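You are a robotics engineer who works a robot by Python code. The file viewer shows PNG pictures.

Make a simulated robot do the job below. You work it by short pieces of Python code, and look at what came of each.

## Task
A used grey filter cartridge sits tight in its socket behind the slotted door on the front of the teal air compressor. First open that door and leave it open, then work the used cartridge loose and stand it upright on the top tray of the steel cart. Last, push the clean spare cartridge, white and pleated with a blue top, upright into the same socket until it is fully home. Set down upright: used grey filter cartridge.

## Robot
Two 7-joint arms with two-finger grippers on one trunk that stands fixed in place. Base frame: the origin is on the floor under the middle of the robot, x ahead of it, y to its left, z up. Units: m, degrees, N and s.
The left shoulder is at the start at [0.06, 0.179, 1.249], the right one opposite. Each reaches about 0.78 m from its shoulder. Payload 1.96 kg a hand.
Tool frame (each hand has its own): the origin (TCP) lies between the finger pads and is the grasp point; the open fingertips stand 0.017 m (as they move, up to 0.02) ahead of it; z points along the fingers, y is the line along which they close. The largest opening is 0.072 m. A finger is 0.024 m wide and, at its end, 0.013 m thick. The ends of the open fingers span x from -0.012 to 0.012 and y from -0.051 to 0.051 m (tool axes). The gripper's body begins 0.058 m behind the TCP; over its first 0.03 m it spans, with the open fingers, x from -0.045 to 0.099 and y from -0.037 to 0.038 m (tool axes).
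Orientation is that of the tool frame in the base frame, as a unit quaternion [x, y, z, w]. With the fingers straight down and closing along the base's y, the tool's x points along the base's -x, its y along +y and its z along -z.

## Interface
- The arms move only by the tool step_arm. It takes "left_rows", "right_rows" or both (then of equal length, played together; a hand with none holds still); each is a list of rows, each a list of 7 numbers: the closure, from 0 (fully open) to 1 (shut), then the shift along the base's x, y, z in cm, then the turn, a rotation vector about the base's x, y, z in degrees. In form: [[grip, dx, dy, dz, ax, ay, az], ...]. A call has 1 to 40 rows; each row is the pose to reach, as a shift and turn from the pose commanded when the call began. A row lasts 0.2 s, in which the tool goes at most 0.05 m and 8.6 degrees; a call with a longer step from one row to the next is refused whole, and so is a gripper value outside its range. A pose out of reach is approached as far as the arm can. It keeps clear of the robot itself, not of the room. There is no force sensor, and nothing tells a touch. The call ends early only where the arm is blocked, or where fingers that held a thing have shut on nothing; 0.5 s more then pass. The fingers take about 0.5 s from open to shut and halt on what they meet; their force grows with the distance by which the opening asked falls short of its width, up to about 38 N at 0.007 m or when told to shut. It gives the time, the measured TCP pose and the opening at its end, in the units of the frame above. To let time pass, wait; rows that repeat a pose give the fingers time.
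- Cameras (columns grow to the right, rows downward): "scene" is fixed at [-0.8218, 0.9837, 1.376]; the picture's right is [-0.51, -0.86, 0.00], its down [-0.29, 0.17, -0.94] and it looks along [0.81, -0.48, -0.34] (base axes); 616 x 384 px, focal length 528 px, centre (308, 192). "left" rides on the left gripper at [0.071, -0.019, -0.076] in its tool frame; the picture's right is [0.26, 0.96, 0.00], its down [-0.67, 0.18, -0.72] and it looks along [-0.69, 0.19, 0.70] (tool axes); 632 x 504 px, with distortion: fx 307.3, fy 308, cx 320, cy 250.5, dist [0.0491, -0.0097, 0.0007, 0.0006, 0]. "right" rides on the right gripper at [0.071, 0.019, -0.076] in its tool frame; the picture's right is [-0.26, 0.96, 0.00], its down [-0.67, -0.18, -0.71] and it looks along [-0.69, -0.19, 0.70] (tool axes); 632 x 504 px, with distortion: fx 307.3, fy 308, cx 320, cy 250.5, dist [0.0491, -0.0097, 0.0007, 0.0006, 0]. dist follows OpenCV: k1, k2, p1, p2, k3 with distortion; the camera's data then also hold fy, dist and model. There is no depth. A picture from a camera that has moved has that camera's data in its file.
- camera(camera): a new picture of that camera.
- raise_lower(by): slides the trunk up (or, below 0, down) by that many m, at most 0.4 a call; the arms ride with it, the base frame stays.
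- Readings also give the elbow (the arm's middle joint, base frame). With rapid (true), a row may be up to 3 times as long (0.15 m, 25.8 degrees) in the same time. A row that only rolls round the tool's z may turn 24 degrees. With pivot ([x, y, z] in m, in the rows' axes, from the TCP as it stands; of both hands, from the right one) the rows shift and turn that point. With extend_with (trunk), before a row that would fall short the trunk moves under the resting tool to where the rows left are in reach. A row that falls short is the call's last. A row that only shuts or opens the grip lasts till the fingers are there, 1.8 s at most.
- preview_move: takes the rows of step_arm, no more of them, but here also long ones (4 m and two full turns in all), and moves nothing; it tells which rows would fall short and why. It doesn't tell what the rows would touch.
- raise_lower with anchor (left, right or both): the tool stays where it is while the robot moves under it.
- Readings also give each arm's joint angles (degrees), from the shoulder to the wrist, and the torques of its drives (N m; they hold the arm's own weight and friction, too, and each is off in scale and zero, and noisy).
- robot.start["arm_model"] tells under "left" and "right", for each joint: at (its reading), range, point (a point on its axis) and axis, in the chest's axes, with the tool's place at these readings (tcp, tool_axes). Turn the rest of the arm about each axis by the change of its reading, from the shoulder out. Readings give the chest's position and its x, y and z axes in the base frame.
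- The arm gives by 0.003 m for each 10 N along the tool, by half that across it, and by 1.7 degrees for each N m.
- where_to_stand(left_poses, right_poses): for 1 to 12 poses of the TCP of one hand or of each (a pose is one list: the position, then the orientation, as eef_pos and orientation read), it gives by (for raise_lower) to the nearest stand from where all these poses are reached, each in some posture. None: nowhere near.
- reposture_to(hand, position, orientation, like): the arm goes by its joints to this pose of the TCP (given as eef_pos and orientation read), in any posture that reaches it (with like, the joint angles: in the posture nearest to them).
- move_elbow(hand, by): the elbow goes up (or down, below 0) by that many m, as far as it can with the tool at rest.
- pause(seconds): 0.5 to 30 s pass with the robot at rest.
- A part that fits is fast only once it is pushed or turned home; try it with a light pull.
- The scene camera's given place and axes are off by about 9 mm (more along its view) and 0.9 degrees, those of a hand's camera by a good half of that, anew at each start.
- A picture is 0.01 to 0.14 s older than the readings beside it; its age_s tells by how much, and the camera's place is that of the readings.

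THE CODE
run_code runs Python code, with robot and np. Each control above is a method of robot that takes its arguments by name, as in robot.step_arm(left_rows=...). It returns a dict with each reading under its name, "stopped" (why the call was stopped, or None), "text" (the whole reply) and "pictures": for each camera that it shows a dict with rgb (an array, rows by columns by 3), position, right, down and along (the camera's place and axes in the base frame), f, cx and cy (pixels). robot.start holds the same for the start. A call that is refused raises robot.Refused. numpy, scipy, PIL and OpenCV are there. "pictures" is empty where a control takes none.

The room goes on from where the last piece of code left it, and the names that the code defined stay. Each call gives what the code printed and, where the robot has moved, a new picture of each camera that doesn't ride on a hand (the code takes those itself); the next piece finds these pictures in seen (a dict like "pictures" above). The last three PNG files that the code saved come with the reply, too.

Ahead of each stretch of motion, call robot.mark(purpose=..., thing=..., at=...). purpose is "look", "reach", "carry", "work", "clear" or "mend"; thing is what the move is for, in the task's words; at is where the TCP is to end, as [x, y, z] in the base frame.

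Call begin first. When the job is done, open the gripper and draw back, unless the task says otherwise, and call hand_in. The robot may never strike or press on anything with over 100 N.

Request:
begin()

```text
The code runs in /workdir/runs/start0.
t: 0.0
left_eef_pos: [0.3936, 0.3761, 1.1579]
left_orientation: [0.0, 1.0, 0.0, 0.0]
left_grip_width: 0.0719
left_joint angles: [29.8, 16.3, -1.1, 108.6, 0.4, 54.9, -31.1]
left_joint torques: [-0.66, -10.77, -0.07, -4.56, -0.09, 0.14, -0.06]
left_elbow: [0.1542, 0.2324, 1.5009]
right_eef_pos: [0.4844, -0.3232, 1.139]
right_orientation: [-0.001, 1.0, 0.0, 0.0]
right_grip_width: 0.0719
right_joint angles: [-28.7, 54.0, -71.2, 92.7, -126.8, -73.3, 127.7]
right_joint torques: [-0.55, -12.12, -6.25, -3.69, 0.01, -0.03, 0.02]
right_elbow: [0.2727, -0.0981, 1.4003]
trunk travel left (down, up): [-0.794, 0.196]
chest position: [0.0027, 0.0007, 1.2492]
chest axes: [[1.0, 0.0004, -0.0019], [-0.0004, 1.0, -0.0004], [0.0019, 0.0004, 1.0]]
at 0 s; pictures: scene
```

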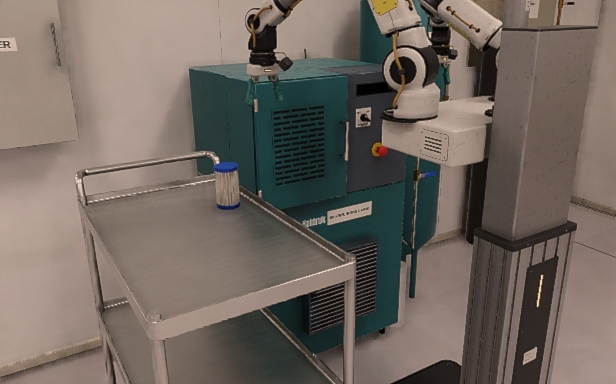

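```python
from PIL import Image
import json
print(robot.start.keys())
print(robot.start['text'])
print(json.dumps(robot.start['arm_model'],default=lambda o: np.array(o).tolist()))
P={}
for c in ['scene','left','right']:
    r=robot.camera(camera=c)
    p=r['pictures'][c]; P[c]=p
    print(c,{k:v for k,v in p.items() if k!='rgb'})
    im=Image.fromarray(p['rgb'])
    im=im.resize((im.width*2,im.height*2),Image.LANCZOS); im.save(c+'.png')
```

```text
dict_keys(['stopped', 'text', 't', 'left_eef_pos', 'left_orientation', 'left_grip_width', 'left_joint angles', 'left_joint torques', 'left_elbow', 'right_eef_pos', 'right_orientation', 'right_grip_width', 'right_joint angles', 'right_joint torques', 'right_elbow', 'trunk travel left (down, up)', 'chest position', 'chest axes', 'pictures', 'arm_model'])
t: 0.0
left_eef_pos: [0.3936, 0.3761, 1.1579]
left_orientation: [0.0, 1.0, 0.0, 0.0]
left_grip_width: 0.0719
left_joint angles: [29.8, 16.3, -1.1, 108.6, 0.4, 54.9, -31.1]
left_joint torques: [-0.66, -10.77, -0.07, -4.56, -0.09, 0.14, -0.06]
left_elbow: [0.1542, 0.2324, 1.5009]
right_eef_pos: [0.4844, -0.3232, 1.139]
right_orientation: [-0.001, 1.0, 0.0, 0.0]
right_grip_width: 0.0719
right_joint angles: [-28.7, 54.0, -71.2, 92.7, -126.8, -73.3, 127.7]
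right_joint torques: [-0.55, -12.12, -6.25, -3.69, 0.01, -0.03, 0.02]
right_elbow: [0.2727, -0.0981, 1.4003]
trunk travel left (down, up): [-0.794, 0.196]
chest position: [0.0027, 0.0007, 1.2492]
chest axes: [[1.0, 0.0004, -0.0019], [-0.0004, 1.0, -0.0004], [0.0019, 0.0004, 1.0]]
{"left": {"at": [29.82, 16.3, -1.08, 108.63, 0.4, 54.95, -31.06], "range": [[-129.0, 129.0], [-18.0, 155.0], [-147.0, 147.0], [2.0, 147.0], [-164.0, 164.0], [-115.0, 55.0], [-172.0, 172.0]], "point": [[0.0578, 0.1781, -0.0994], [0.0576, 0.178, 0.0006], [0.0771, 0.1893, 0.0783], [0.1513, 0.2326, 0.2502], [0.2387, 0.2851, 0.2213], [0.3885, 0.3752, 0.0998], [0.3888, 0.3753, 0.0298]], "axis": [[-0.0019, -0.0004, 1.0], [-0.4972, 0.8676, -0.0006], [-0.2416, -0.1391, -0.9603], [-0.5128, 0.8585, 0.0046], [-0.7035, -0.4233, 0.5709], [-0.5162, 0.8565, -0.001], [-0.004, -0.0012, 1.0]], "slides": [false, false, false, false, false, false, false], "tcp": [0.3893, 0.3754, -0.0882], "tool_axes": [[-1.0, -0.0003, -0.004], [-0.0003, 1.0, 0.0012], [0.004, 0.0012, -1.0]]}, "right": {"at": [-28.71, 53.99, -71.22, 92.7, -126.81, -73.26, 127.72], "range": [[-129.0, 129.0], [-18.0, 155.0], [-147.0, 147.0], [2.0, 147.0], [-164.0, 164.0], [-115.0, 55.0], [-172.0, 172.0]], "point": [[0.0578, -0.179, -0.0996], [0.0576, -0.1791, 0.0004], [0.1149, -0.1476, 0.0482], [0.2702, -0.0998, 0.1506], [0.3545, -0.1634, 0.1417], [0.4796, -0.3245, 0.0806], [0.4798, -0.3244, 0.0106]], "axis": [[0.0019, 0.0004, -1.0], [-0.4804, 0.877, -0.0006], [0.7083, 0.3884, 0.5894], [0.3349, 0.5501, -0.765], [0.5873, -0.7568, -0.2871], [-0.7906, -0.6123, -0.0032], [0.0031, 0.0012, -1.0]], "slides": [false, false, false, false, false, false, false], "tcp": [0.4802, -0.3243, -0.1074], "tool_axes": [[-1.0, -0.0006, -0.0031], [-0.0007, 1.0, 0.0012], [0.0031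, 0.0012, -1.0]]}}
scene {'position': array([-0.8218,  0.9837,  1.376 ]), 'right': array([-0.5086, -0.861 ,  0.    ]), 'down': array([-0.2906,  0.1717, -0.9413]), 'along': array([ 0.8105, -0.4787, -0.3376]), 'f': 527.5, 'cx': 308.0, 'cy': 192.0, 'age_s': 0.042}
left {'position': array([0.3241, 0.3567, 1.234 ]), 'right': array([-2.627e-01,  9.649e-01,  3.000e-04]), 'down': array([0.6745, 0.1834, 0.7152]), 'along': array([ 0.69  ,  0.188 , -0.6989]), 'f': 307.3, 'cx': 320.0, 'cy': 250.5, 'fy': 308.0, 'dist': array([ 0.0491, -0.0097,  0.0007,  0.0006,  0.    ]), 'model': 'radial', 'age_s': 0.026}
right {'position': array([ 0.4151, -0.3047,  1.2154]), 'right': array([2.617e-01, 9.651e-01, 3.000e-04]), 'down': array([ 0.6751, -0.1833,  0.7147]), 'along': array([ 0.6899, -0.1868, -0.6994]), 'f': 307.3, 'cx': 320.0, 'cy': 250.5, 'fy': 308.0, 'dist': array([ 0.0491, -0.0097,  0.0007,  0.0006,  0.    ]), 'model': 'radial', 'age_s': 0.044}
at 0 s; pictures: scene.png, left.png, right.png
```

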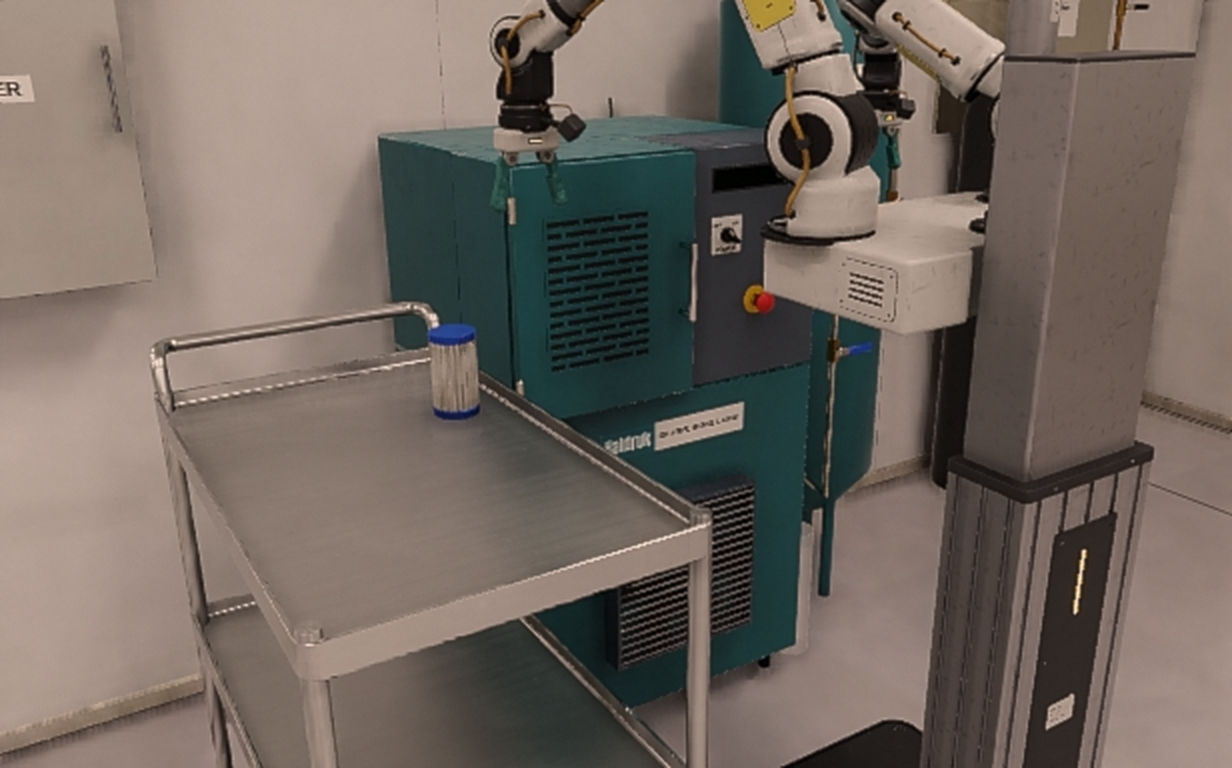

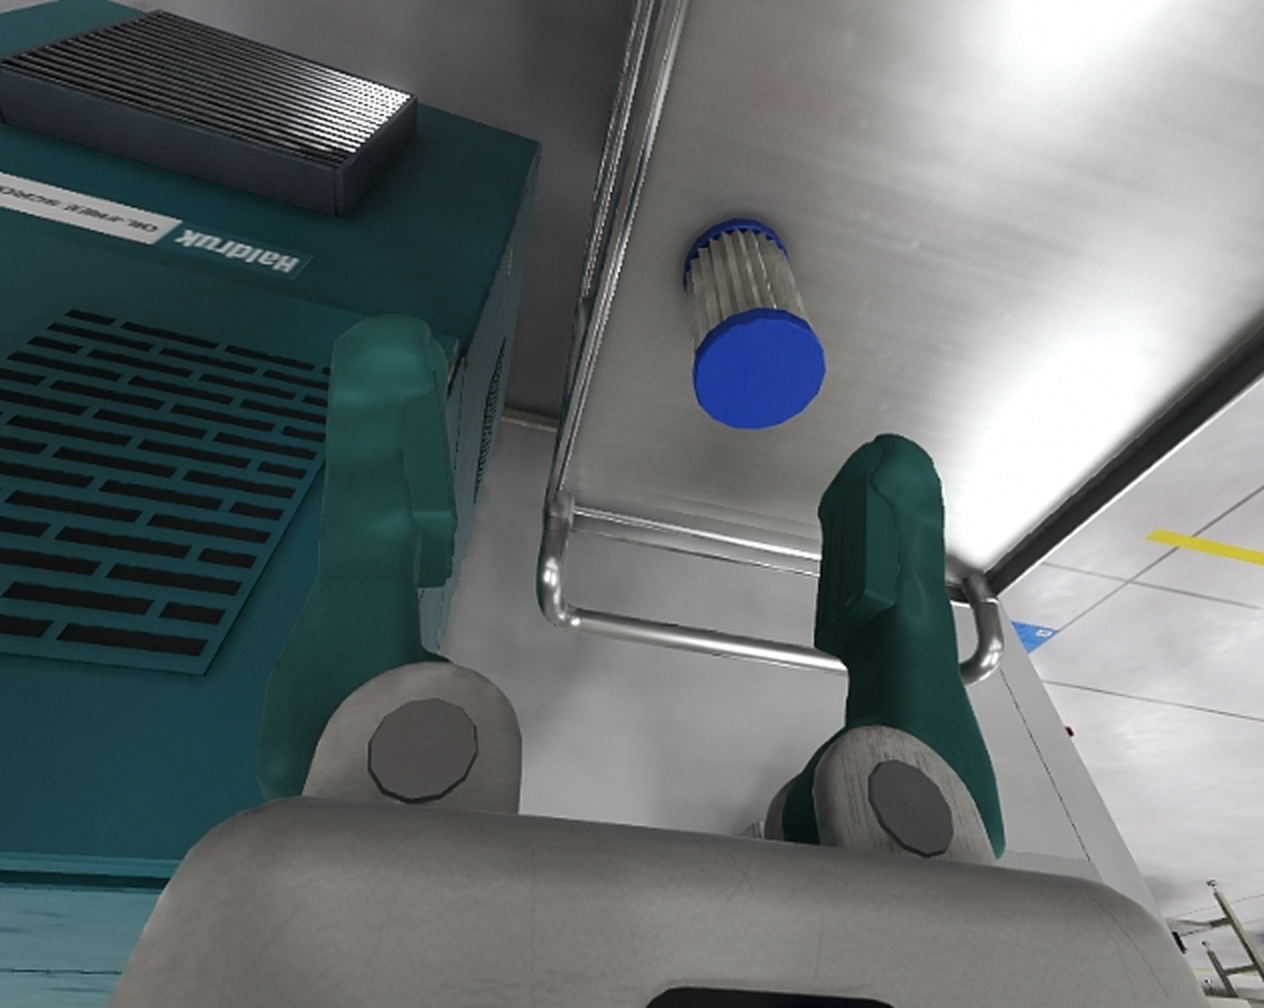

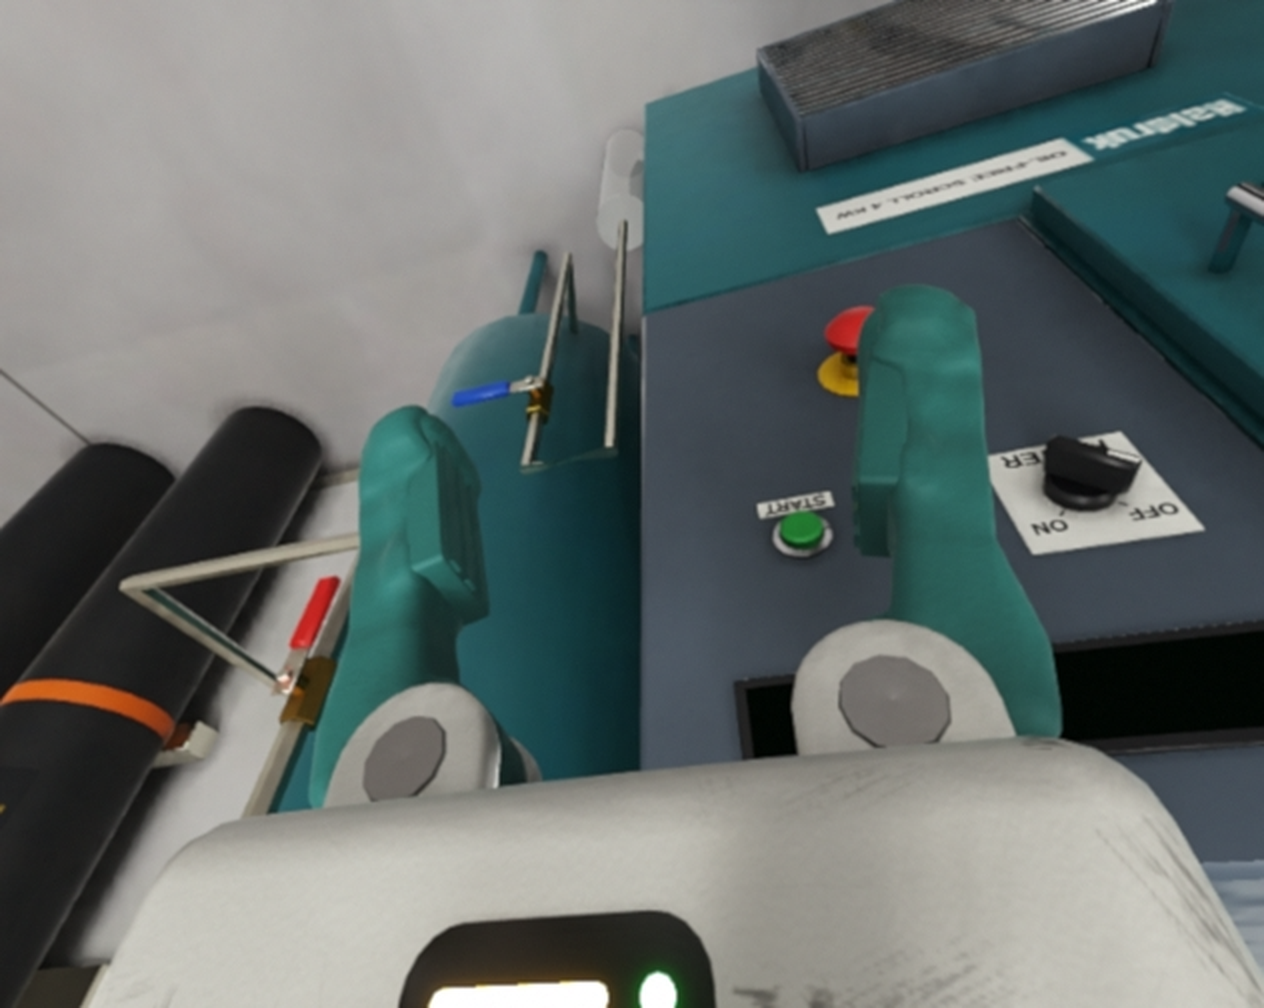

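```python
import cv2
from scipy.spatial.transform import Rotation as Rot, Slerp
from PIL import ImageDraw
np.set_printoptions(precision=4,suppress=True,linewidth=160)
def Kd(p):
    K=np.array([[p['f'],0,p['cx']],[0,p.get('fy',p['f']),p['cy']],[0,0,1.]])
    return K,np.array(p.get('dist',np.zeros(5)),float)
def ray(p,u,v):
    K,d=Kd(p)
    x,y=cv2.undistortPoints(np.array([[[u,v]]],float),K,d)[0,0]
    r=np.array(p['right'])*x+np.array(p['down'])*y+np.array(p['along'])
    return np.array(p['position'],float),r/np.linalg.norm(r)
def proj(p,X):
    X=np.atleast_2d(np.array(X,float))-p['position']
    C=np.stack([X@p['right'],X@p['down'],X@p['along']],1)
    K,d=Kd(p)
    return cv2.projectPoints(C,np.zeros(3),np.zeros(3),K,d)[0][:,0]
def tri(*obs):
    A=np.zeros((3,3));b=np.zeros(3);rs=[]
    for p,u,v in obs:
        o,r=ray(p,u,v);M=np.eye(3)-np.outer(r,r);A+=M;b+=M@o;rs.append((o,M))
    X=np.linalg.solve(A,b)
    return X,np.array([np.linalg.norm(M@(X-o)) for o,M in rs])
def onplane(p,u,v,ax,val):
    o,r=ray(p,u,v);return o+r*(val-o[ax])/r[ax]
def crop(p,box,s,name,grid=10,pts=None,gain=1.0):
    a=p['rgb']
    if gain!=1.0: a=(255*(a/255.)**(1/gain)).astype(np.uint8)
    im=Image.fromarray(a).crop(box); im=im.resize((im.width*s,im.height*s),Image.BICUBIC)
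    d=ImageDraw.Draw(im)
    x0,y0,x1,y1=box
    for x in range((x0+grid-1)//grid*grid,x1,grid):
        X=(x-x0+.5)*s; d.line([X,0,X,8],fill=(255,255,0)); d.text((X+2,8),str(x),fill=(255,255,0))
    for y in range((y0+grid-1)//grid*grid,y1,grid):
        Y=(y-y0+.5)*s; d.line([0,Y,8,Y],fill=(255,255,0)); d.text((10,Y-4),str(y),fill=(255,255,0))
    if pts is not None:
        for u,v in pts:
            X=(u-x0+.5)*s;Y=(v-y0+.5)*s; d.ellipse([X-2,Y-2,X+2,Y+2],fill=(255,0,255))
    im.save(name)
P0=dict(P)
crop(P0['scene'],(230,55,400,245),6,'a.png',gain=1.4)
crop(P0['scene'],(190,140,280,230),10,'b.png',gain=1.2)
crop(P0['right'],(380,0,632,300),4,'c.png',grid=20,gain=1.3)
```

```text
at 0 s; pictures: a.png, b.png, c.png
```

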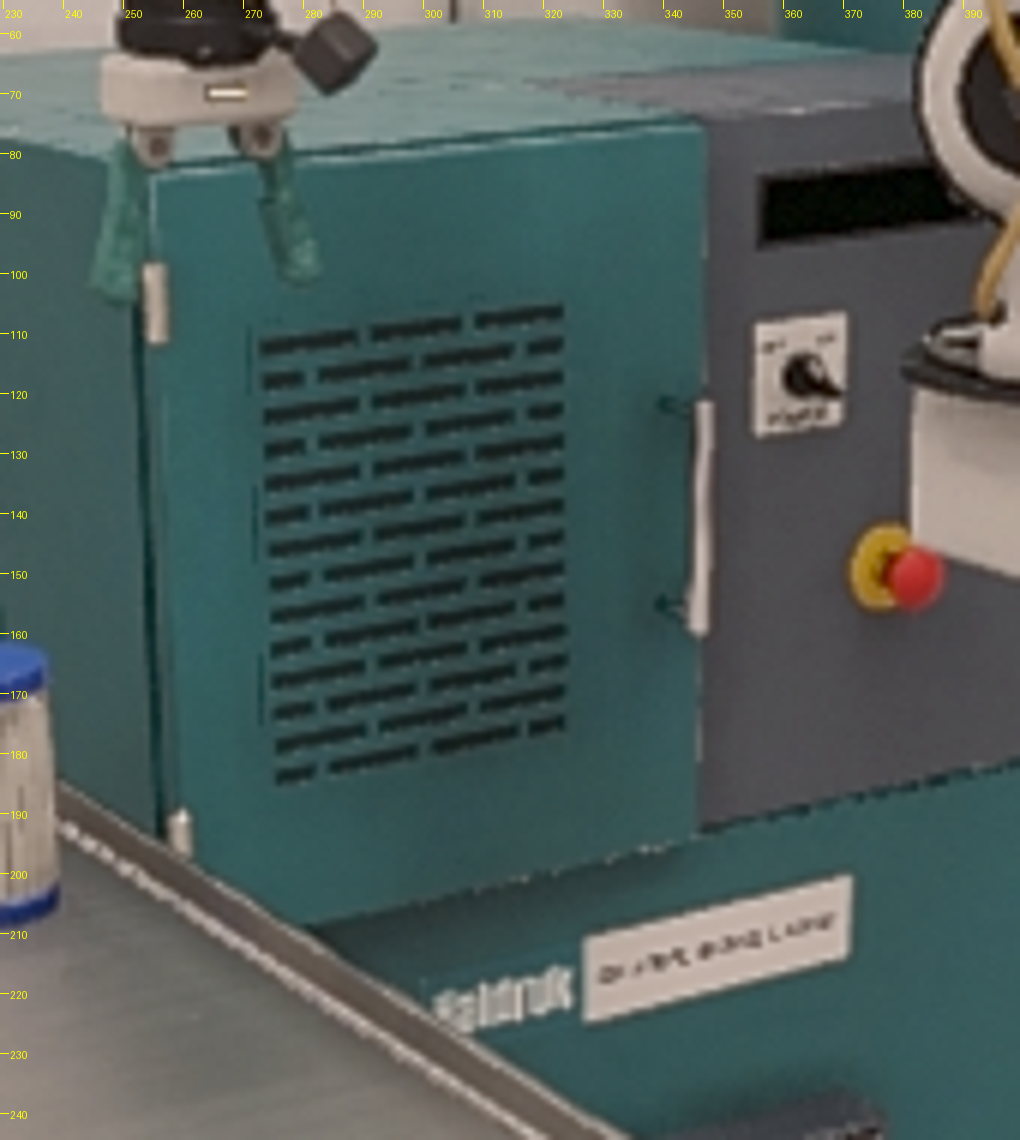

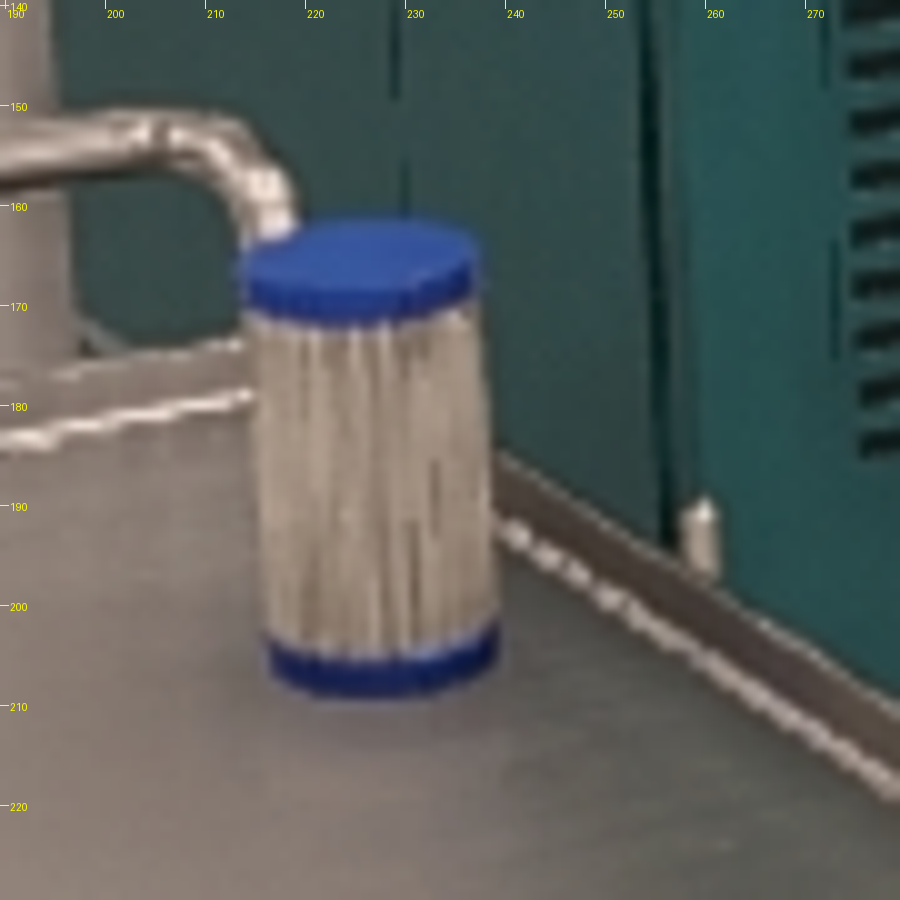

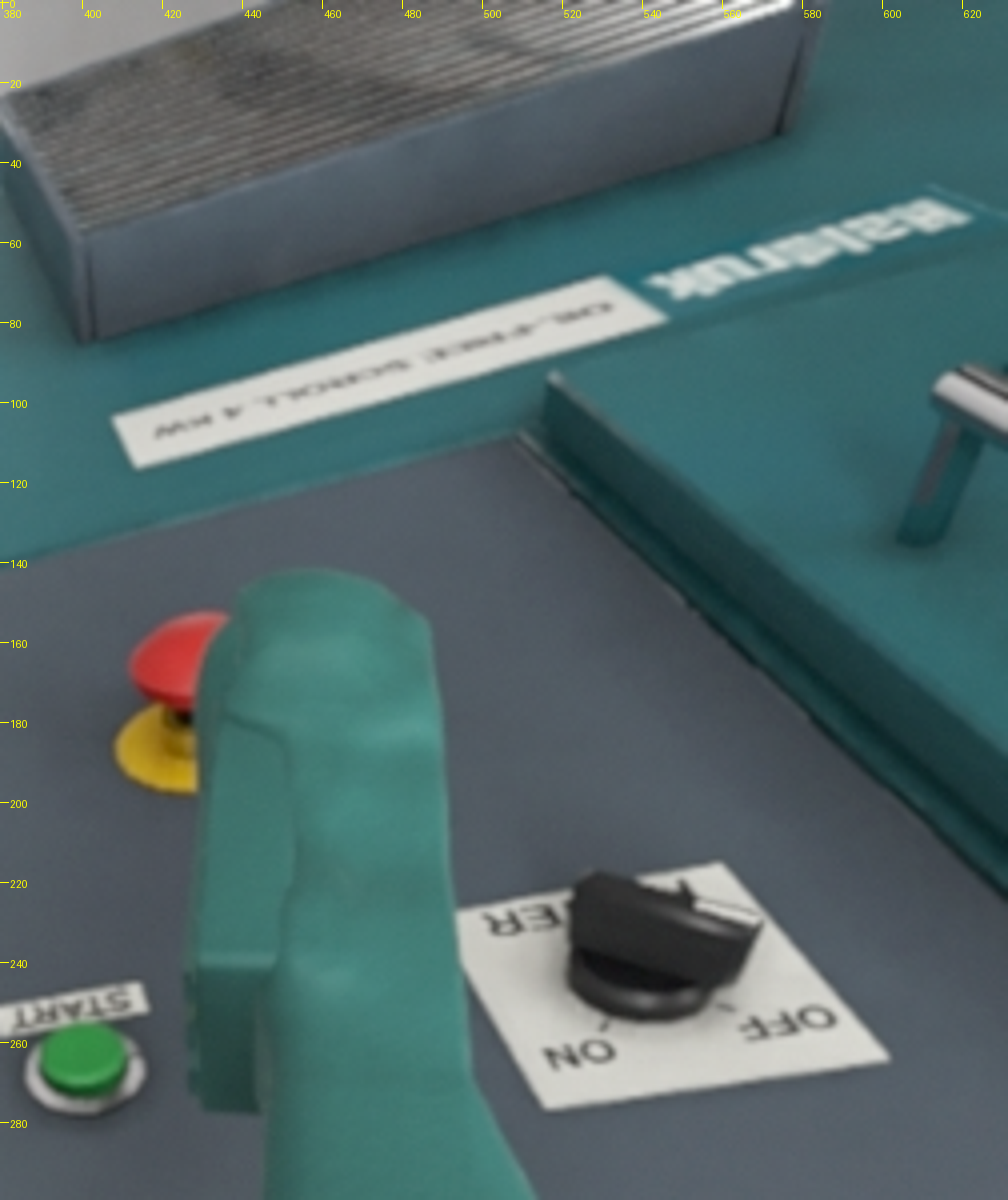

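```python
crop(P0['left'],(0,0,280,200),4,'a.png',grid=20,gain=1.4)
crop(P0['left'],(0,140,280,360),4,'b.png',grid=20,gain=1.5)
crop(P0['left'],(320,90,440,230),7,'c.png',grid=10,gain=1.1)
S,L,R=P0['scene'],P0['left'],P0['right']
print('label TL',tri((S,326.6,210.7),(R,546.3,78.8)))
print('label BL',tri((S,326.8,225),(R,531.5,68.2)))
print('label TR',tri((S,371.3,200.1),(R,413.3,116.3)))
print('label BR',tri((S,371,213.7),(R,407.3,103.5)))
print('sw TL',tri((S,355.2,108.3),(R,601.8,263.8)))
print('sw TR',tri((S,370.6,106.3),(R,515.6,276.5)))
print('sw BL',tri((S,355.2,127.2),(R,559.8,215.2)))
print('door BR',tri((S,345.7,193.5),(R,518,92.5)))
print('handle bot',tri((S,345.8,160),(R,617.5,95.5)))
print('post base',tri((S,340,155),(R,609,133)))
print('spare top',tri((S,225.3,164.8),(L,379.3,184.5)))
```

```text
label TL (array([0.6843, 0.0096, 0.6563]), array([0.0062, 0.0062]))
label BL (array([0.6831, 0.01  , 0.6012]), array([0.0047, 0.0047]))
label TR (array([ 0.687 , -0.1987,  0.6571]), array([0.008, 0.008]))
label BR (array([ 0.6855, -0.1988,  0.6015]), array([0.0077, 0.0077]))
sw TL (array([ 0.6961, -0.1091,  1.0208]), array([0.003, 0.003]))
sw TR (array([ 0.6982, -0.1794,  1.0204]), array([0.0038, 0.0038]))
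sw BL (array([ 0.6935, -0.1104,  0.9528]), array([0.0034, 0.0034]))
door BR (array([ 0.6643, -0.0594,  0.717 ]), array([0.006, 0.006]))
handle bot (array([ 0.6265, -0.0279,  0.8588]), array([0.0046, 0.0046]))
post base (array([ 0.6644, -0.0282,  0.8678]), array([0.0041, 0.0041]))
spare top (array([0.4894, 0.4697, 0.9548]), array([0.0037, 0.0037]))
at 0 s; pictures: a.png, b.png, c.png
```

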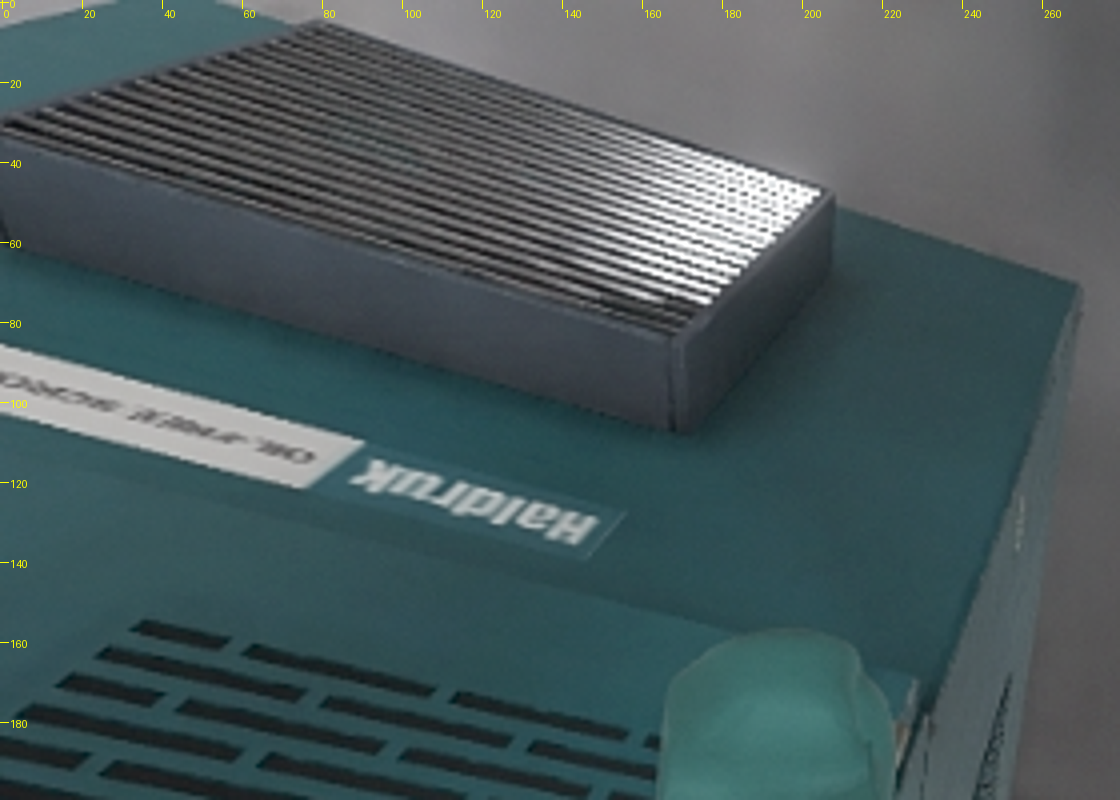

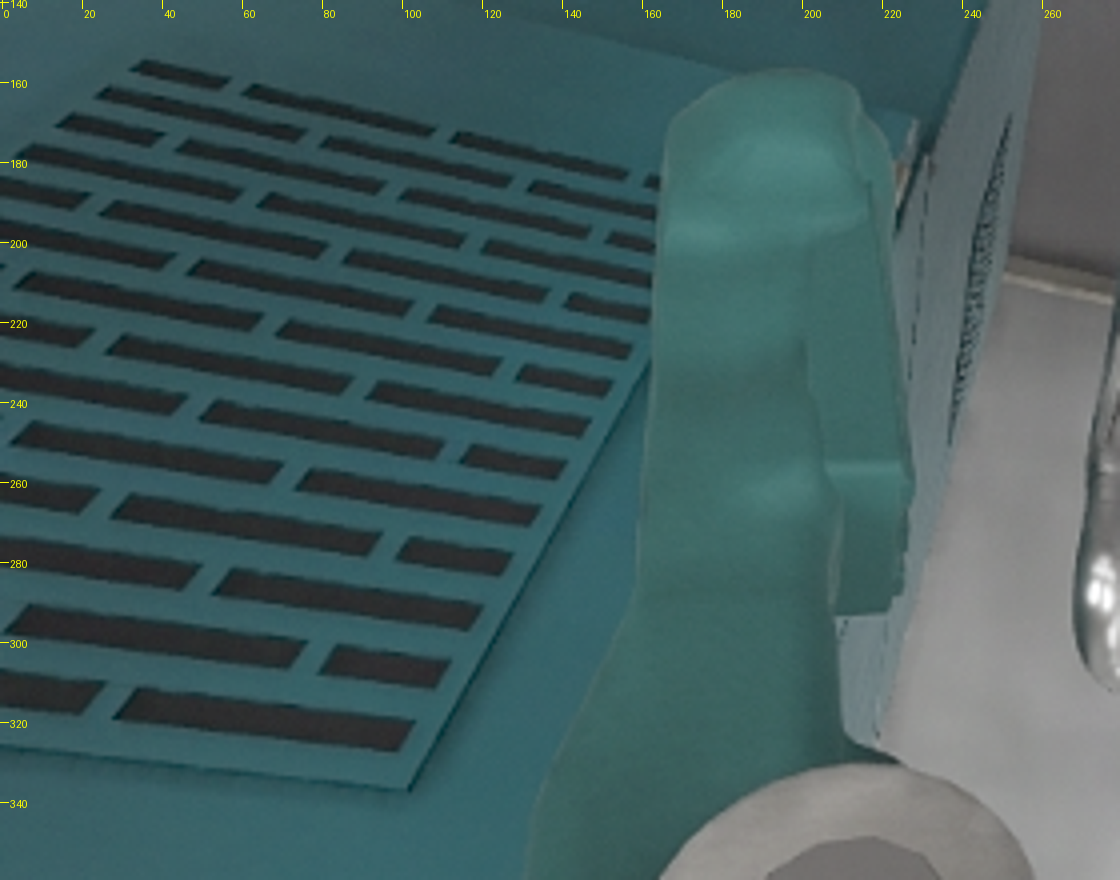

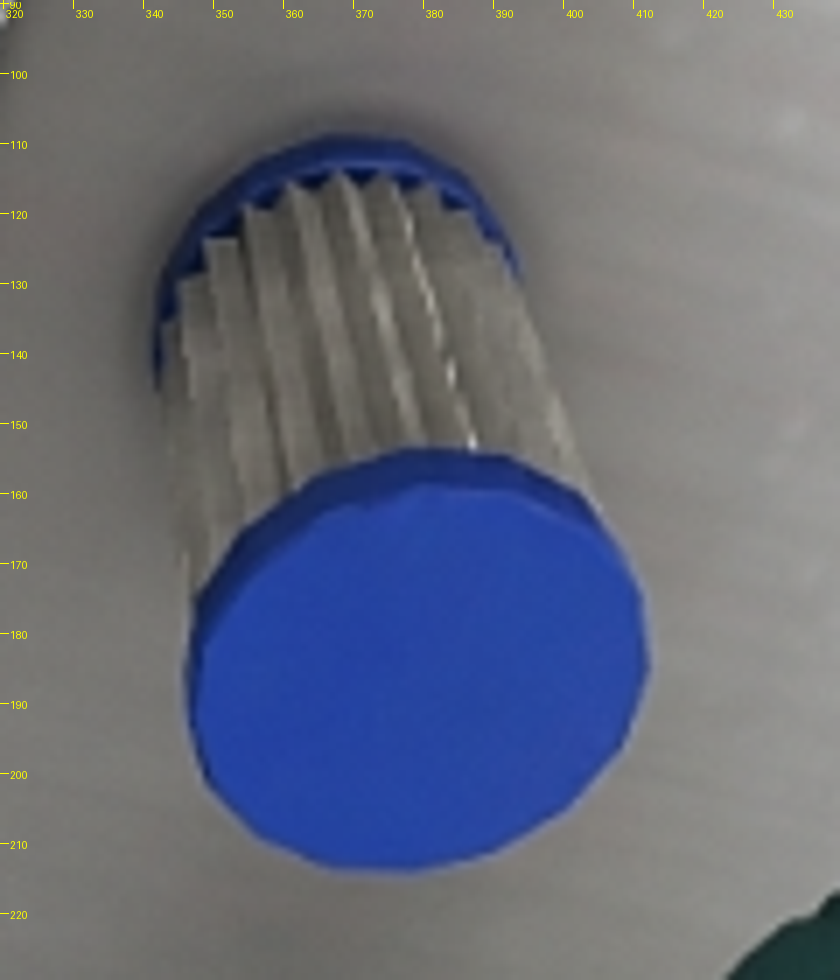

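```python
from scipy.optimize import least_squares
for c in P0: P0[c]['name']=c
def corr(p,e):
    # e: 3 shift (camera axes), 3 rotvec (camera axes)
    M=np.stack([p['right'],p['down'],p['along']],1)
    U,_,Vt=np.linalg.svd(M);M=U@Vt
    q=dict(p); q['position']=np.array(p['position'])+M@e[:3]
    M2=M@Rot.from_rotvec(e[3:]).as_matrix()
    q['right'],q['down'],q['along']=M2.T
    return q
OBS={
 'labTL':[(S,326.6,210.7),(R,546.3,78.8),(L,76.3,121.5)],
 'labBL':[(S,326.8,225),(R,531.5,68.2),(L,90.8,109.3)],
 'labTR':[(S,371.3,200.1),(R,413.3,116.3)],
 'labBR':[(S,371,213.7),(R,407.3,103.5)],
 'swTL':[(S,355.2,108.3),(R,601.8,263.8)],
 'swTR':[(S,370.6,106.3),(R,515.6,276.5)],
 'swBL':[(S,355.2,127.2),(R,559.8,215.2)],
 'doorBR':[(S,345.7,193.5),(R,518,92.5)],
 'hbot':[(S,345.8,160),(R,617.5,95.5)],
 'post':[(S,340,155),(R,609,133)],
 'spare':[(S,225.3,164.8),(L,380,186.7)],
 'slotTL':[(S,272.7,111.2),(L,98.5,327.3)],
 'slotT1':[(S,289.3,109.2),(L,27.3,319)],
 'slotBR':[(S,323.7,175.8),(L,35.5,154)],
 'slotB2':[(S,301.4,180.3),(L,108.7,171.3)],
}
def cons0(X):
    r=[]
    for a,b in [('labTL','labTR'),('labBL','labBR'),('swTL','swTR'),('slotTL','slotT1'),('slotBR','slotB2')]: r.append((X[a][2]-X[b][2])/0.001)
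    for a,b in [('labTL','labBL'),('labTR','labBR'),('swTL','swBL')]: r+=list((X[a][:2]-X[b][:2])/0.001)
    return r
def bundle(OBS,cons,sig=0.7):
    names=list(OBS); cams=['scene','left','right']
    x0=np.concatenate([np.zeros(18)]+[tri(*OBS[n])[0] for n in names])
    def f(x):
        E={c:x[6*i:6*i+6] for i,c in enumerate(cams)}
        X={n:x[18+3*i:21+3*i] for i,n in enumerate(names)}
        r=[]
        r+=list(E['scene']/np.array([.005,.005,.009,.009,.009,.009]))
        for c in cams[1:]: r+=list(E[c]/np.array([.003,.003,.004,.005,.005,.005]))
        cache={}
        for n in names:
            for p,u,v in OBS[n]:
                if id(p) not in cache: cache[id(p)]=corr(p,E[p['name']])
                r+=list((proj(cache[id(p)],X[n])[0]-[u,v])/sig)
        r+=cons(X)
        return np.array(r)
    s=least_squares(f,x0,x_scale=0.01)
    x=s.x
    E={c:x[6*i:6*i+6] for i,c in enumerate(cams)}
    X={n:x[18+3*i:21+3*i] for i,n in enumerate(names)}
    sd=np.sqrt(np.diag(np.linalg.inv(s.jac.T@s.jac)))
    print('cost',s.cost,len(s.fun)-len(x))
    for c in E: print(c,E[c][:3],np.degrees(E[c][3:]))
    for i,n in enumerate(names): print(n,X[n],sd[18+3*i:21+3*i])
    return E,X
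E,X=bundle(OBS,cons0)
Sc,Lc,Rc=corr(S,E['scene']),corr(L,E['left']),corr(R,E['right'])
xd=X['doorBR'][0]
for n,(u,v) in dict(hingeT=(255.2,98.5),hingeT2=(255.5,111.5),hingeB=(259.5,190),doorTL=(255,83.5),doorTR=(346.5,75),postT=(340,122)).items():
    print(n,onplane(Sc,u,v,0,xd))
print('htop',onplane(Sc,346.8,121.3,0,X['hbot'][0]))
print('doorBL',onplane(Lc,228.5,169,0,xd))
print('hingeB',tri((Sc,259.5,195),(Lc,224.5,183)))
```

```text
cost 5.5313925667451525 30
scene [ 0.0014 -0.0021 -0.0014] [0.2488 0.5402 0.8188]
left [ 0.0005 -0.0011  0.0019] [ 0.1213  0.0408 -0.1392]
right [ 0.0001  0.0008 -0.0006] [-0.1196  0.017   0.0516]
labTL [ 0.6751 -0.0013  0.6695] [0.0044 0.0035 0.0051]
labBL [ 0.6747 -0.0012  0.6164] [0.0045 0.0035 0.0055]
labTR [ 0.6755 -0.2062  0.6698] [0.0045 0.0036 0.0052]
labBR [ 0.6752 -0.2061  0.6162] [0.0045 0.0036 0.0055]
swTL [ 0.6766 -0.123   1.0331] [0.0045 0.0033 0.0036]
swTR [ 0.6764 -0.1898  1.0333] [0.0047 0.0031 0.0037]
swBL [ 0.6765 -0.1229  0.9671] [0.0045 0.0033 0.004 ]
doorBR [ 0.654  -0.0702  0.7311] [0.0043 0.0035 0.0052]
hbot [ 0.6164 -0.0413  0.8718] [0.0039 0.0035 0.0044]
post [ 0.6526 -0.0417  0.8814] [0.0042 0.0035 0.0044]
spare [0.4773 0.4609 0.9712] [0.0035 0.0033 0.004 ]
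slotTL [0.6586 0.2141 1.0627] [0.0102 0.0048 0.0053]
slotT1 [0.6577 0.1534 1.0628] [0.0103 0.0063 0.0053]
slotBR [0.6517 0.0254 0.816 ] [0.0051 0.0044 0.0052]
slotB2 [0.6537 0.1172 0.816 ] [0.0051 0.0037 0.0052]
hingeT [0.654  0.2767 1.1095]
hingeT2 [0.654  0.2776 1.0693]
hingeB [0.654  0.2755 0.8106]
doorTL [0.654  0.2751 1.1551]
doorTR [ 0.654  -0.0664  1.1559]
postT [ 0.654  -0.0417  0.9984]
htop [ 0.6164 -0.0435  1.0071]
doorBL [0.654  0.2757 0.7353]
hingeB (array([0.6407, 0.2819, 0.7983]), array([0.0008, 0.0008]))
at 0 s; pictures: none, as the robot has not moved
```

```python
crop(S,(60,140,220,260),7,'a.png',gain=1.2)
crop(S,(130,220,370,360),5,'b.png',gain=1.2)
crop(L,(250,200,520,360),4,'c.png',grid=20,gain=1.2)
# spare
zt=X['spare'][2]
pts=[(412.3,184),(408.5,196.5),(400.5,205),(390,211),(378,214),(366,213.5),(356,209),(349.3,201.5),(347.3,192),(349,181),(355,171),(366,162.5),(380,158.7),(392,159.5),(404,164.5),(411,174)]
W=np.array([onplane(Lc,u,v,2,zt) for u,v in pts])
def circ(W):
    A=np.c_[2*W[:,:2],np.ones(len(W))];s=np.linalg.lstsq(A,(W[:,:2]**2).sum(1),rcond=None)[0]
    return s[:2],np.sqrt(s[2]+s[:2]@s[:2])
print(circ(W))
c,r=circ(W)
for z in [0.84,0.85,0.86]:
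    ring=np.array([[c[0]+r*np.cos(a),c[1]+r*np.sin(a),z] for a in np.linspace(0,6.28,60)])
    print(z,proj(Sc,ring).max(0),proj(Sc,ring).min(0),proj(Lc,ring).min(0))
```

```text
(array([0.4797, 0.4611]), np.float64(0.032568894299474904))
0.84 [239.0987 213.437 ] [215.7378 205.0082] [340.6795 103.436 ]
0.85 [238.9072 210.0593] [215.4927 201.749 ] [341.0294 106.703 ]
0.86 [238.7148 206.6661] [215.2464 198.4754] [341.392  110.0922]
at 0 s; pictures: a.png, b.png, c.png
```

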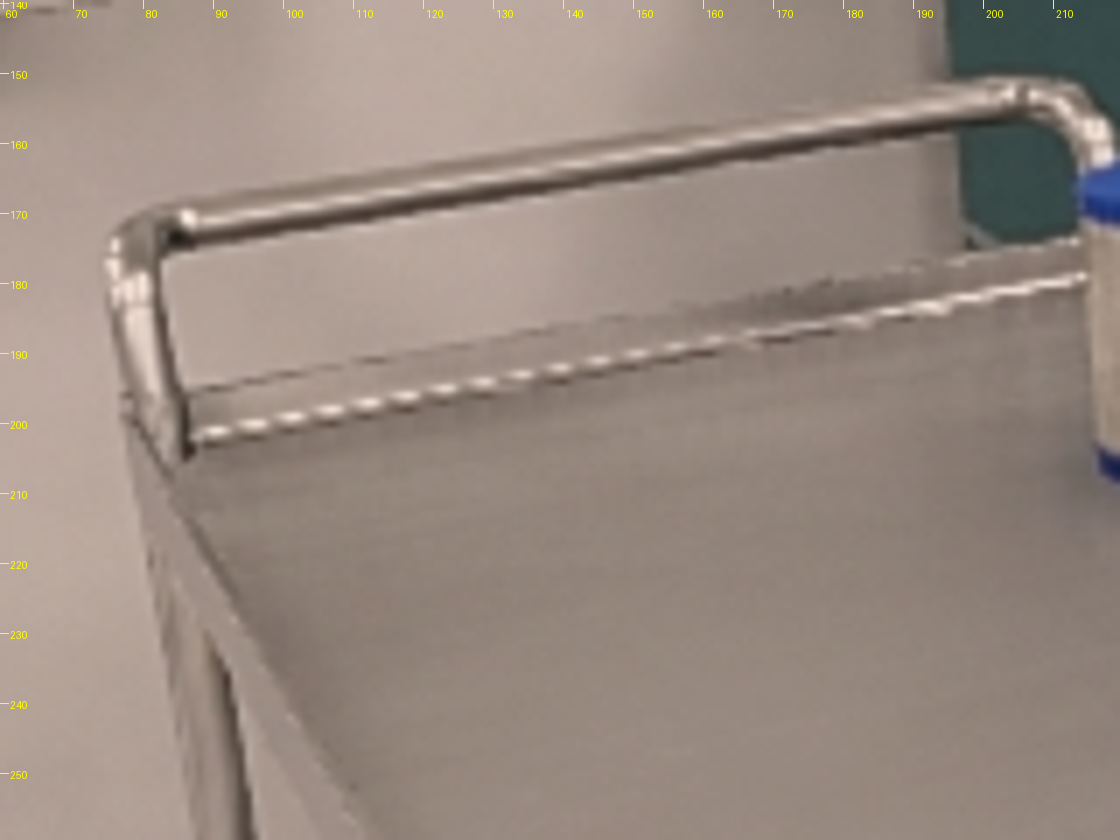

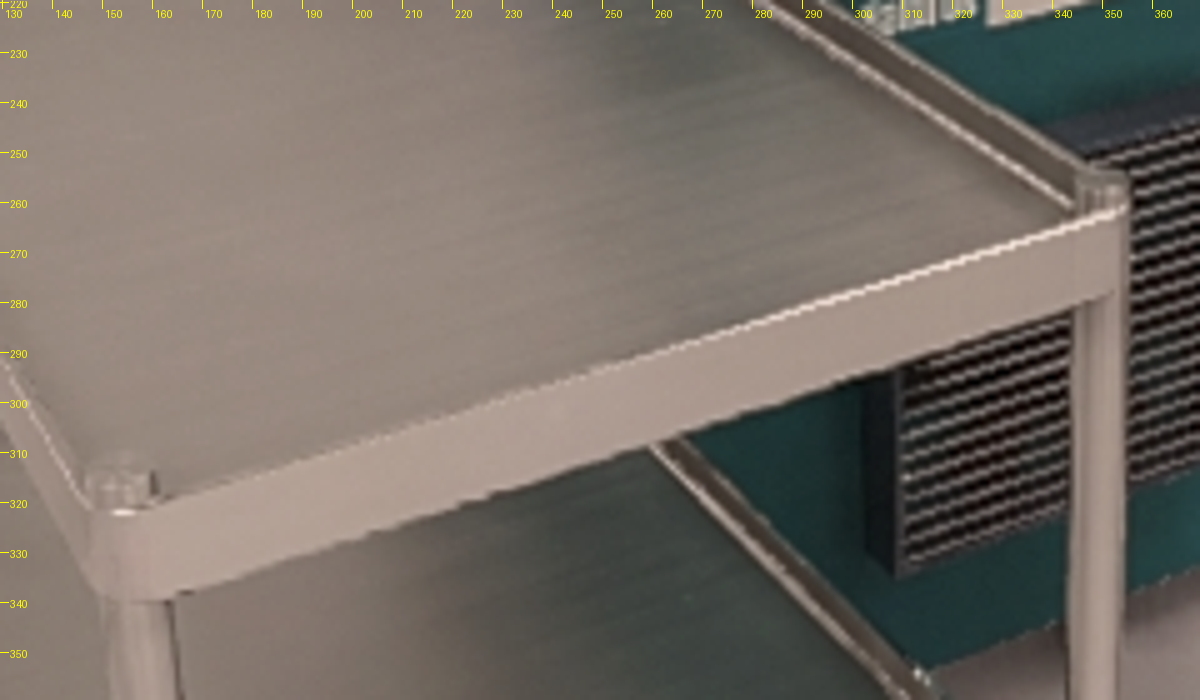

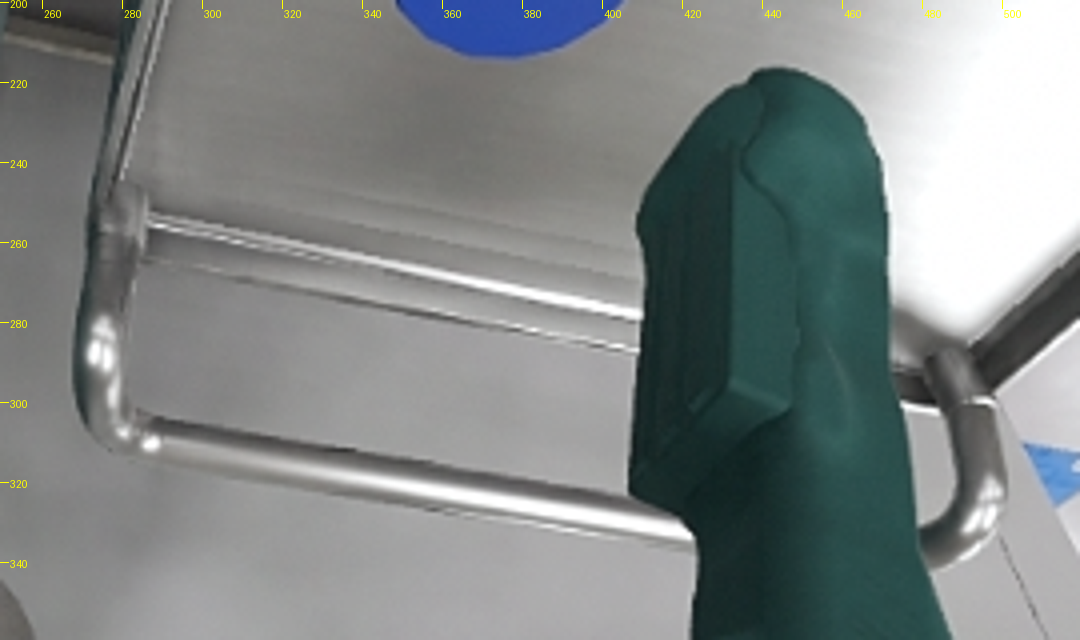

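```python
ZT=0.854
for n,(u,v,z) in dict(nr=(350,255,ZT+.02),nl=(153.5,312,ZT+.02),fl=(83,204,ZT),e1=(340,259,ZT),e2=(240,193,ZT),f1=(214,179,ZT),rim1=(344,252,ZT+.02),rim2=(240,185,ZT+.02)).items():
    print(n,onplane(Sc,u,v,2,z))
for n,(u,v,z) in dict(e=(280,244,ZT),e2=(340,0,ZT),rim=(318,0,ZT+.02),rim2=(274,240,ZT+.02),fl=(487,289,ZT)).items():
    print(n,onplane(Lc,u,v,2,z))
AM=robot.start['arm_model']
def fk(h,q,chest=np.array([0.0027,0.0007,1.2492]),pts=False):
    m=AM[h];T=np.eye(4);out=[]
    for i in range(7):
        a=np.array(m['axis'][i]);a=a/np.linalg.norm(a);p=np.array(m['point'][i])
        out.append(T[:3,:3]@p+T[:3,3]+chest)
        Rm=cv2.Rodrigues(a*np.radians(q[i]-m['at'][i]))[0]
        A=np.eye(4);A[:3,:3]=Rm;A[:3,3]=p-Rm@p;T=T@A
    pos=T[:3,:3]@np.array(m['tcp'])+T[:3,3]+chest
    Rr=T[:3,:3]@np.array(m['tool_axes']).T
    return (pos,Rr,np.array(out)) if pts else (pos,Rr)
for h in ['left','right']:
    print(fk(h,np.zeros(7),pts=True))
```

```text
nr [0.0032 0.3802 0.874 ]
nl [0.006  0.8013 0.874 ]
fl [0.7065 0.8045 0.854 ]
e1 [0.0317 0.3863 0.854 ]
e2 [0.5484 0.3906 0.854 ]
f1 [0.7182 0.4049 0.854 ]
rim1 [0.022  0.3827 0.874 ]
rim2 [0.5618 0.3833 0.874 ]
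e [0.6988 0.3885 0.854 ]
e2 [0.3652 0.3876 0.854 ]
rim [0.3682 0.367  0.874 ]
rim2 [0.6727 0.376  0.874 ]
fl [0.7126 0.8057 0.854 ]
(array([0.0587, 0.1785, 2.0208]), array([[ 1.    , -0.    , -0.002 ],
       [-0.    ,  1.    , -0.0004],
       [ 0.002 ,  0.0004,  1.    ]]), array([[0.0605, 0.1788, 1.1498],
       [0.0603, 0.1787, 1.2498],
       [0.0601, 0.1787, 1.3307],
       [0.0943, 0.1786, 1.5198],
       [0.0596, 0.1787, 1.6199],
       [0.0591, 0.1786, 1.8328],
       [0.059 , 0.1786, 1.9028]]))
(array([ 0.0588, -0.1787,  2.0206]), array([[ 1.    , -0.0001, -0.0019],
       [ 0.0002,  1.    , -0.0003],
       [ 0.0019,  0.0003,  1.    ]]), array([[ 0.0605, -0.1783,  1.1496],
       [ 0.0603, -0.1784,  1.2496],
       [ 0.06  , -0.1783,  1.3306],
       [ 0.0943, -0.1784,  1.5196],
       [ 0.0596, -0.1784,  1.6197],
       [ 0.0592, -0.1786,  1.8326],
       [ 0.059 , -0.1786,  1.9026]]))
at 0 s; pictures: none, as the robot has not moved
```

```python
def ori(yaw,pitch,roll=0):
    # pitch: fingers below the horizontal; roll 0: camera under the hand
    R0=np.array([[0,0,1],[0,1,0],[-1,0,0.]])
    return Rot.from_euler('z',yaw,degrees=True)*Rot.from_euler('y',pitch,degrees=True)*Rot.from_matrix(R0)*Rot.from_euler('z',roll,degrees=True)
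print(ori(0,90).as_quat())
CMD={h:[np.array(robot.start[h+'_eef_pos'],float),Rot.from_quat(robot.start[h+'_orientation']),0.0] for h in ['left','right']}
LAST=robot.start
def rows_of(h,poses):
    p0,R0,_=CMD[h]
    return [[float(np.clip(g,0,1))]+list(map(float,(np.array(p)-p0)*100))+list(map(float,(Rr*R0.inv()).as_rotvec(degrees=True))) for p,Rr,g in poses]
def show(r,h='left'):
    p=np.array(r[h+'_eef_pos']);Rr=Rot.from_quat(r[h+'_orientation'])
    print('t',r['t'],'stopped',r['stopped'],'pos',p,'err mm',np.round((p-CMD[h][0])*1000,1),'rot err',np.round((Rr*CMD[h][1].inv()).as_rotvec(degrees=True),2),'w',r[h+'_grip_width'])
    print('  q',r[h+'_joint angles'],'tau',r[h+'_joint torques'],'elbow',r[h+'_elbow'],'chest',r['chest position'])
def play(h,poses,**kw):
    global LAST
    r=robot.step_arm(**{h+'_rows':rows_of(h,poses)},**kw); LAST=r
    CMD[h]=[np.array(poses[-1][0],float),poses[-1][1],poses[-1][2]]
    show(r,h)
    if r['stopped']: print(r['text'])
    return r
def prev(h,poses):
    r=robot.preview_move(**{h+'_rows':rows_of(h,poses)}); print(r['text']); return r
from scipy.interpolate import CubicSpline, PchipInterpolator
def retime(fn,v=0.04,w=7.0,ramp=2.0,N=400):
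    s=np.linspace(0,1,N);ps=[fn(x) for x in s]
    d=[0]
    for a,b in zip(ps[:-1],ps[1:]):
        d.append(d[-1]+max(np.linalg.norm(np.array(b[0])-a[0])/v,np.degrees((b[1]*a[1].inv()).magnitude())/w,1e-6))
    d=np.array(d);D=d[-1]
    n=int(np.ceil(D+ramp)) if D>ramp else max(1,int(np.ceil(2*np.sqrt(D*ramp))))
    t=np.linspace(0,n,1000);vel=np.minimum(1,np.minimum(t,n-t)/ramp);c=np.cumsum(vel);c=c/c[-1]*D
    return [fn(np.interp(np.interp(k,t,c),d,s)) for k in range(1,n+1)]
def spline(way,start):
    W=[start]+list(way)
    Ps=np.array([w[0] for w in W],float);R0=W[0][1]
    rv=np.array([(w[1]*R0.inv()).as_rotvec() for w in W]);g=np.array([w[2] for w in W])
    d=np.r_[0,np.cumsum(np.maximum(np.linalg.norm(np.diff(Ps,axis=0),axis=1),0.1*np.linalg.norm(np.diff(rv,axis=0),axis=1))+1e-4)];d/=d[-1]
    fp=PchipInterpolator(d,Ps);fr=PchipInterpolator(d,rv)
    return lambda s:(fp(s),Rot.from_rotvec(fr(s))*R0,float(np.interp(s,d,g)))
def path(h,way,**k): return retime(spline(way,tuple(CMD[h])),**k)
PIC={}
def snap(c,key,fn=None,s=2,gain=1.0,flip=False):
    p=robot.camera(camera=c)['pictures'][c];p['name']=c;PIC[key]=p
    if fn: crop(p,(0,0,p['rgb'].shape[1],p['rgb'].shape[0]),s,fn,grid=50,gain=gain)
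    return p
HINGE=np.array([0.652,0.279,0]);HB=np.array([0.617,-0.042,0.95])
def doorpose(th,y0=-12,y1=-80,pitch=40,TH=92,g=1):
    p=HINGE+Rot.from_euler('z',-th,degrees=True).apply(HB-HINGE)
    return (p,ori(y0+(y1-y0)*th/TH,pitch),g)
pre=(np.array([0.545,-0.027,0.965]),ori(-12,40),0.4)
pp=path('left',[(np.array([0.46,0.12,1.04]),ori(-12,58),0.2),pre])
print(len(pp))
r=prev('left',pp+[doorpose(t) for t in np.linspace(0,92,14)])
print(r.keys())
```

```text
[0. 1. 0. 0.]
14
every row is in reach
dict_keys(['stopped', 'text', 'every row is in reach', 'pictures'])
at 0 s; pictures: scene
```

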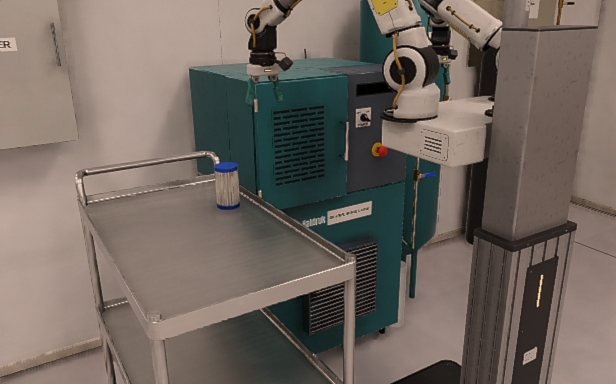

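```python
robot.mark(purpose='reach',thing='slotted door handle',at=list(HB))
play('left',pp)
L1=snap('left','L1','a.png',gain=1.3)
S1=snap('scene','S1'); R1=snap('right','R1','c.png')
crop(S1,(230,55,400,245),6,'b.png',gain=1.4)
print(proj(corr(L1,E['left']),[HB,X['hbot'],X['post'],X['swTL']]))
```

```text
t 4.0 stopped None pos [ 0.543  -0.0274  0.9679] err mm [-2.  -0.4  2.9] rot err [-0.05  0.17  0.19] w 0.0428
  q [-11.7, 57.7, 17.2, 104.2, 28.1, -36.1, -28.8] tau [-0.7, -13.43, 1.85, -3.14, -0.35, -0.63, -0.07] elbow [0.2978, 0.1211, 1.3672] chest [0.0024, -0.0014, 1.2476]
[[305.455  203.909 ]
 [335.6089  61.0012]
 [330.9746 105.9178]
 [189.3463 293.2816]]
at 4 s; pictures: scene, a.png, c.png, b.png
```

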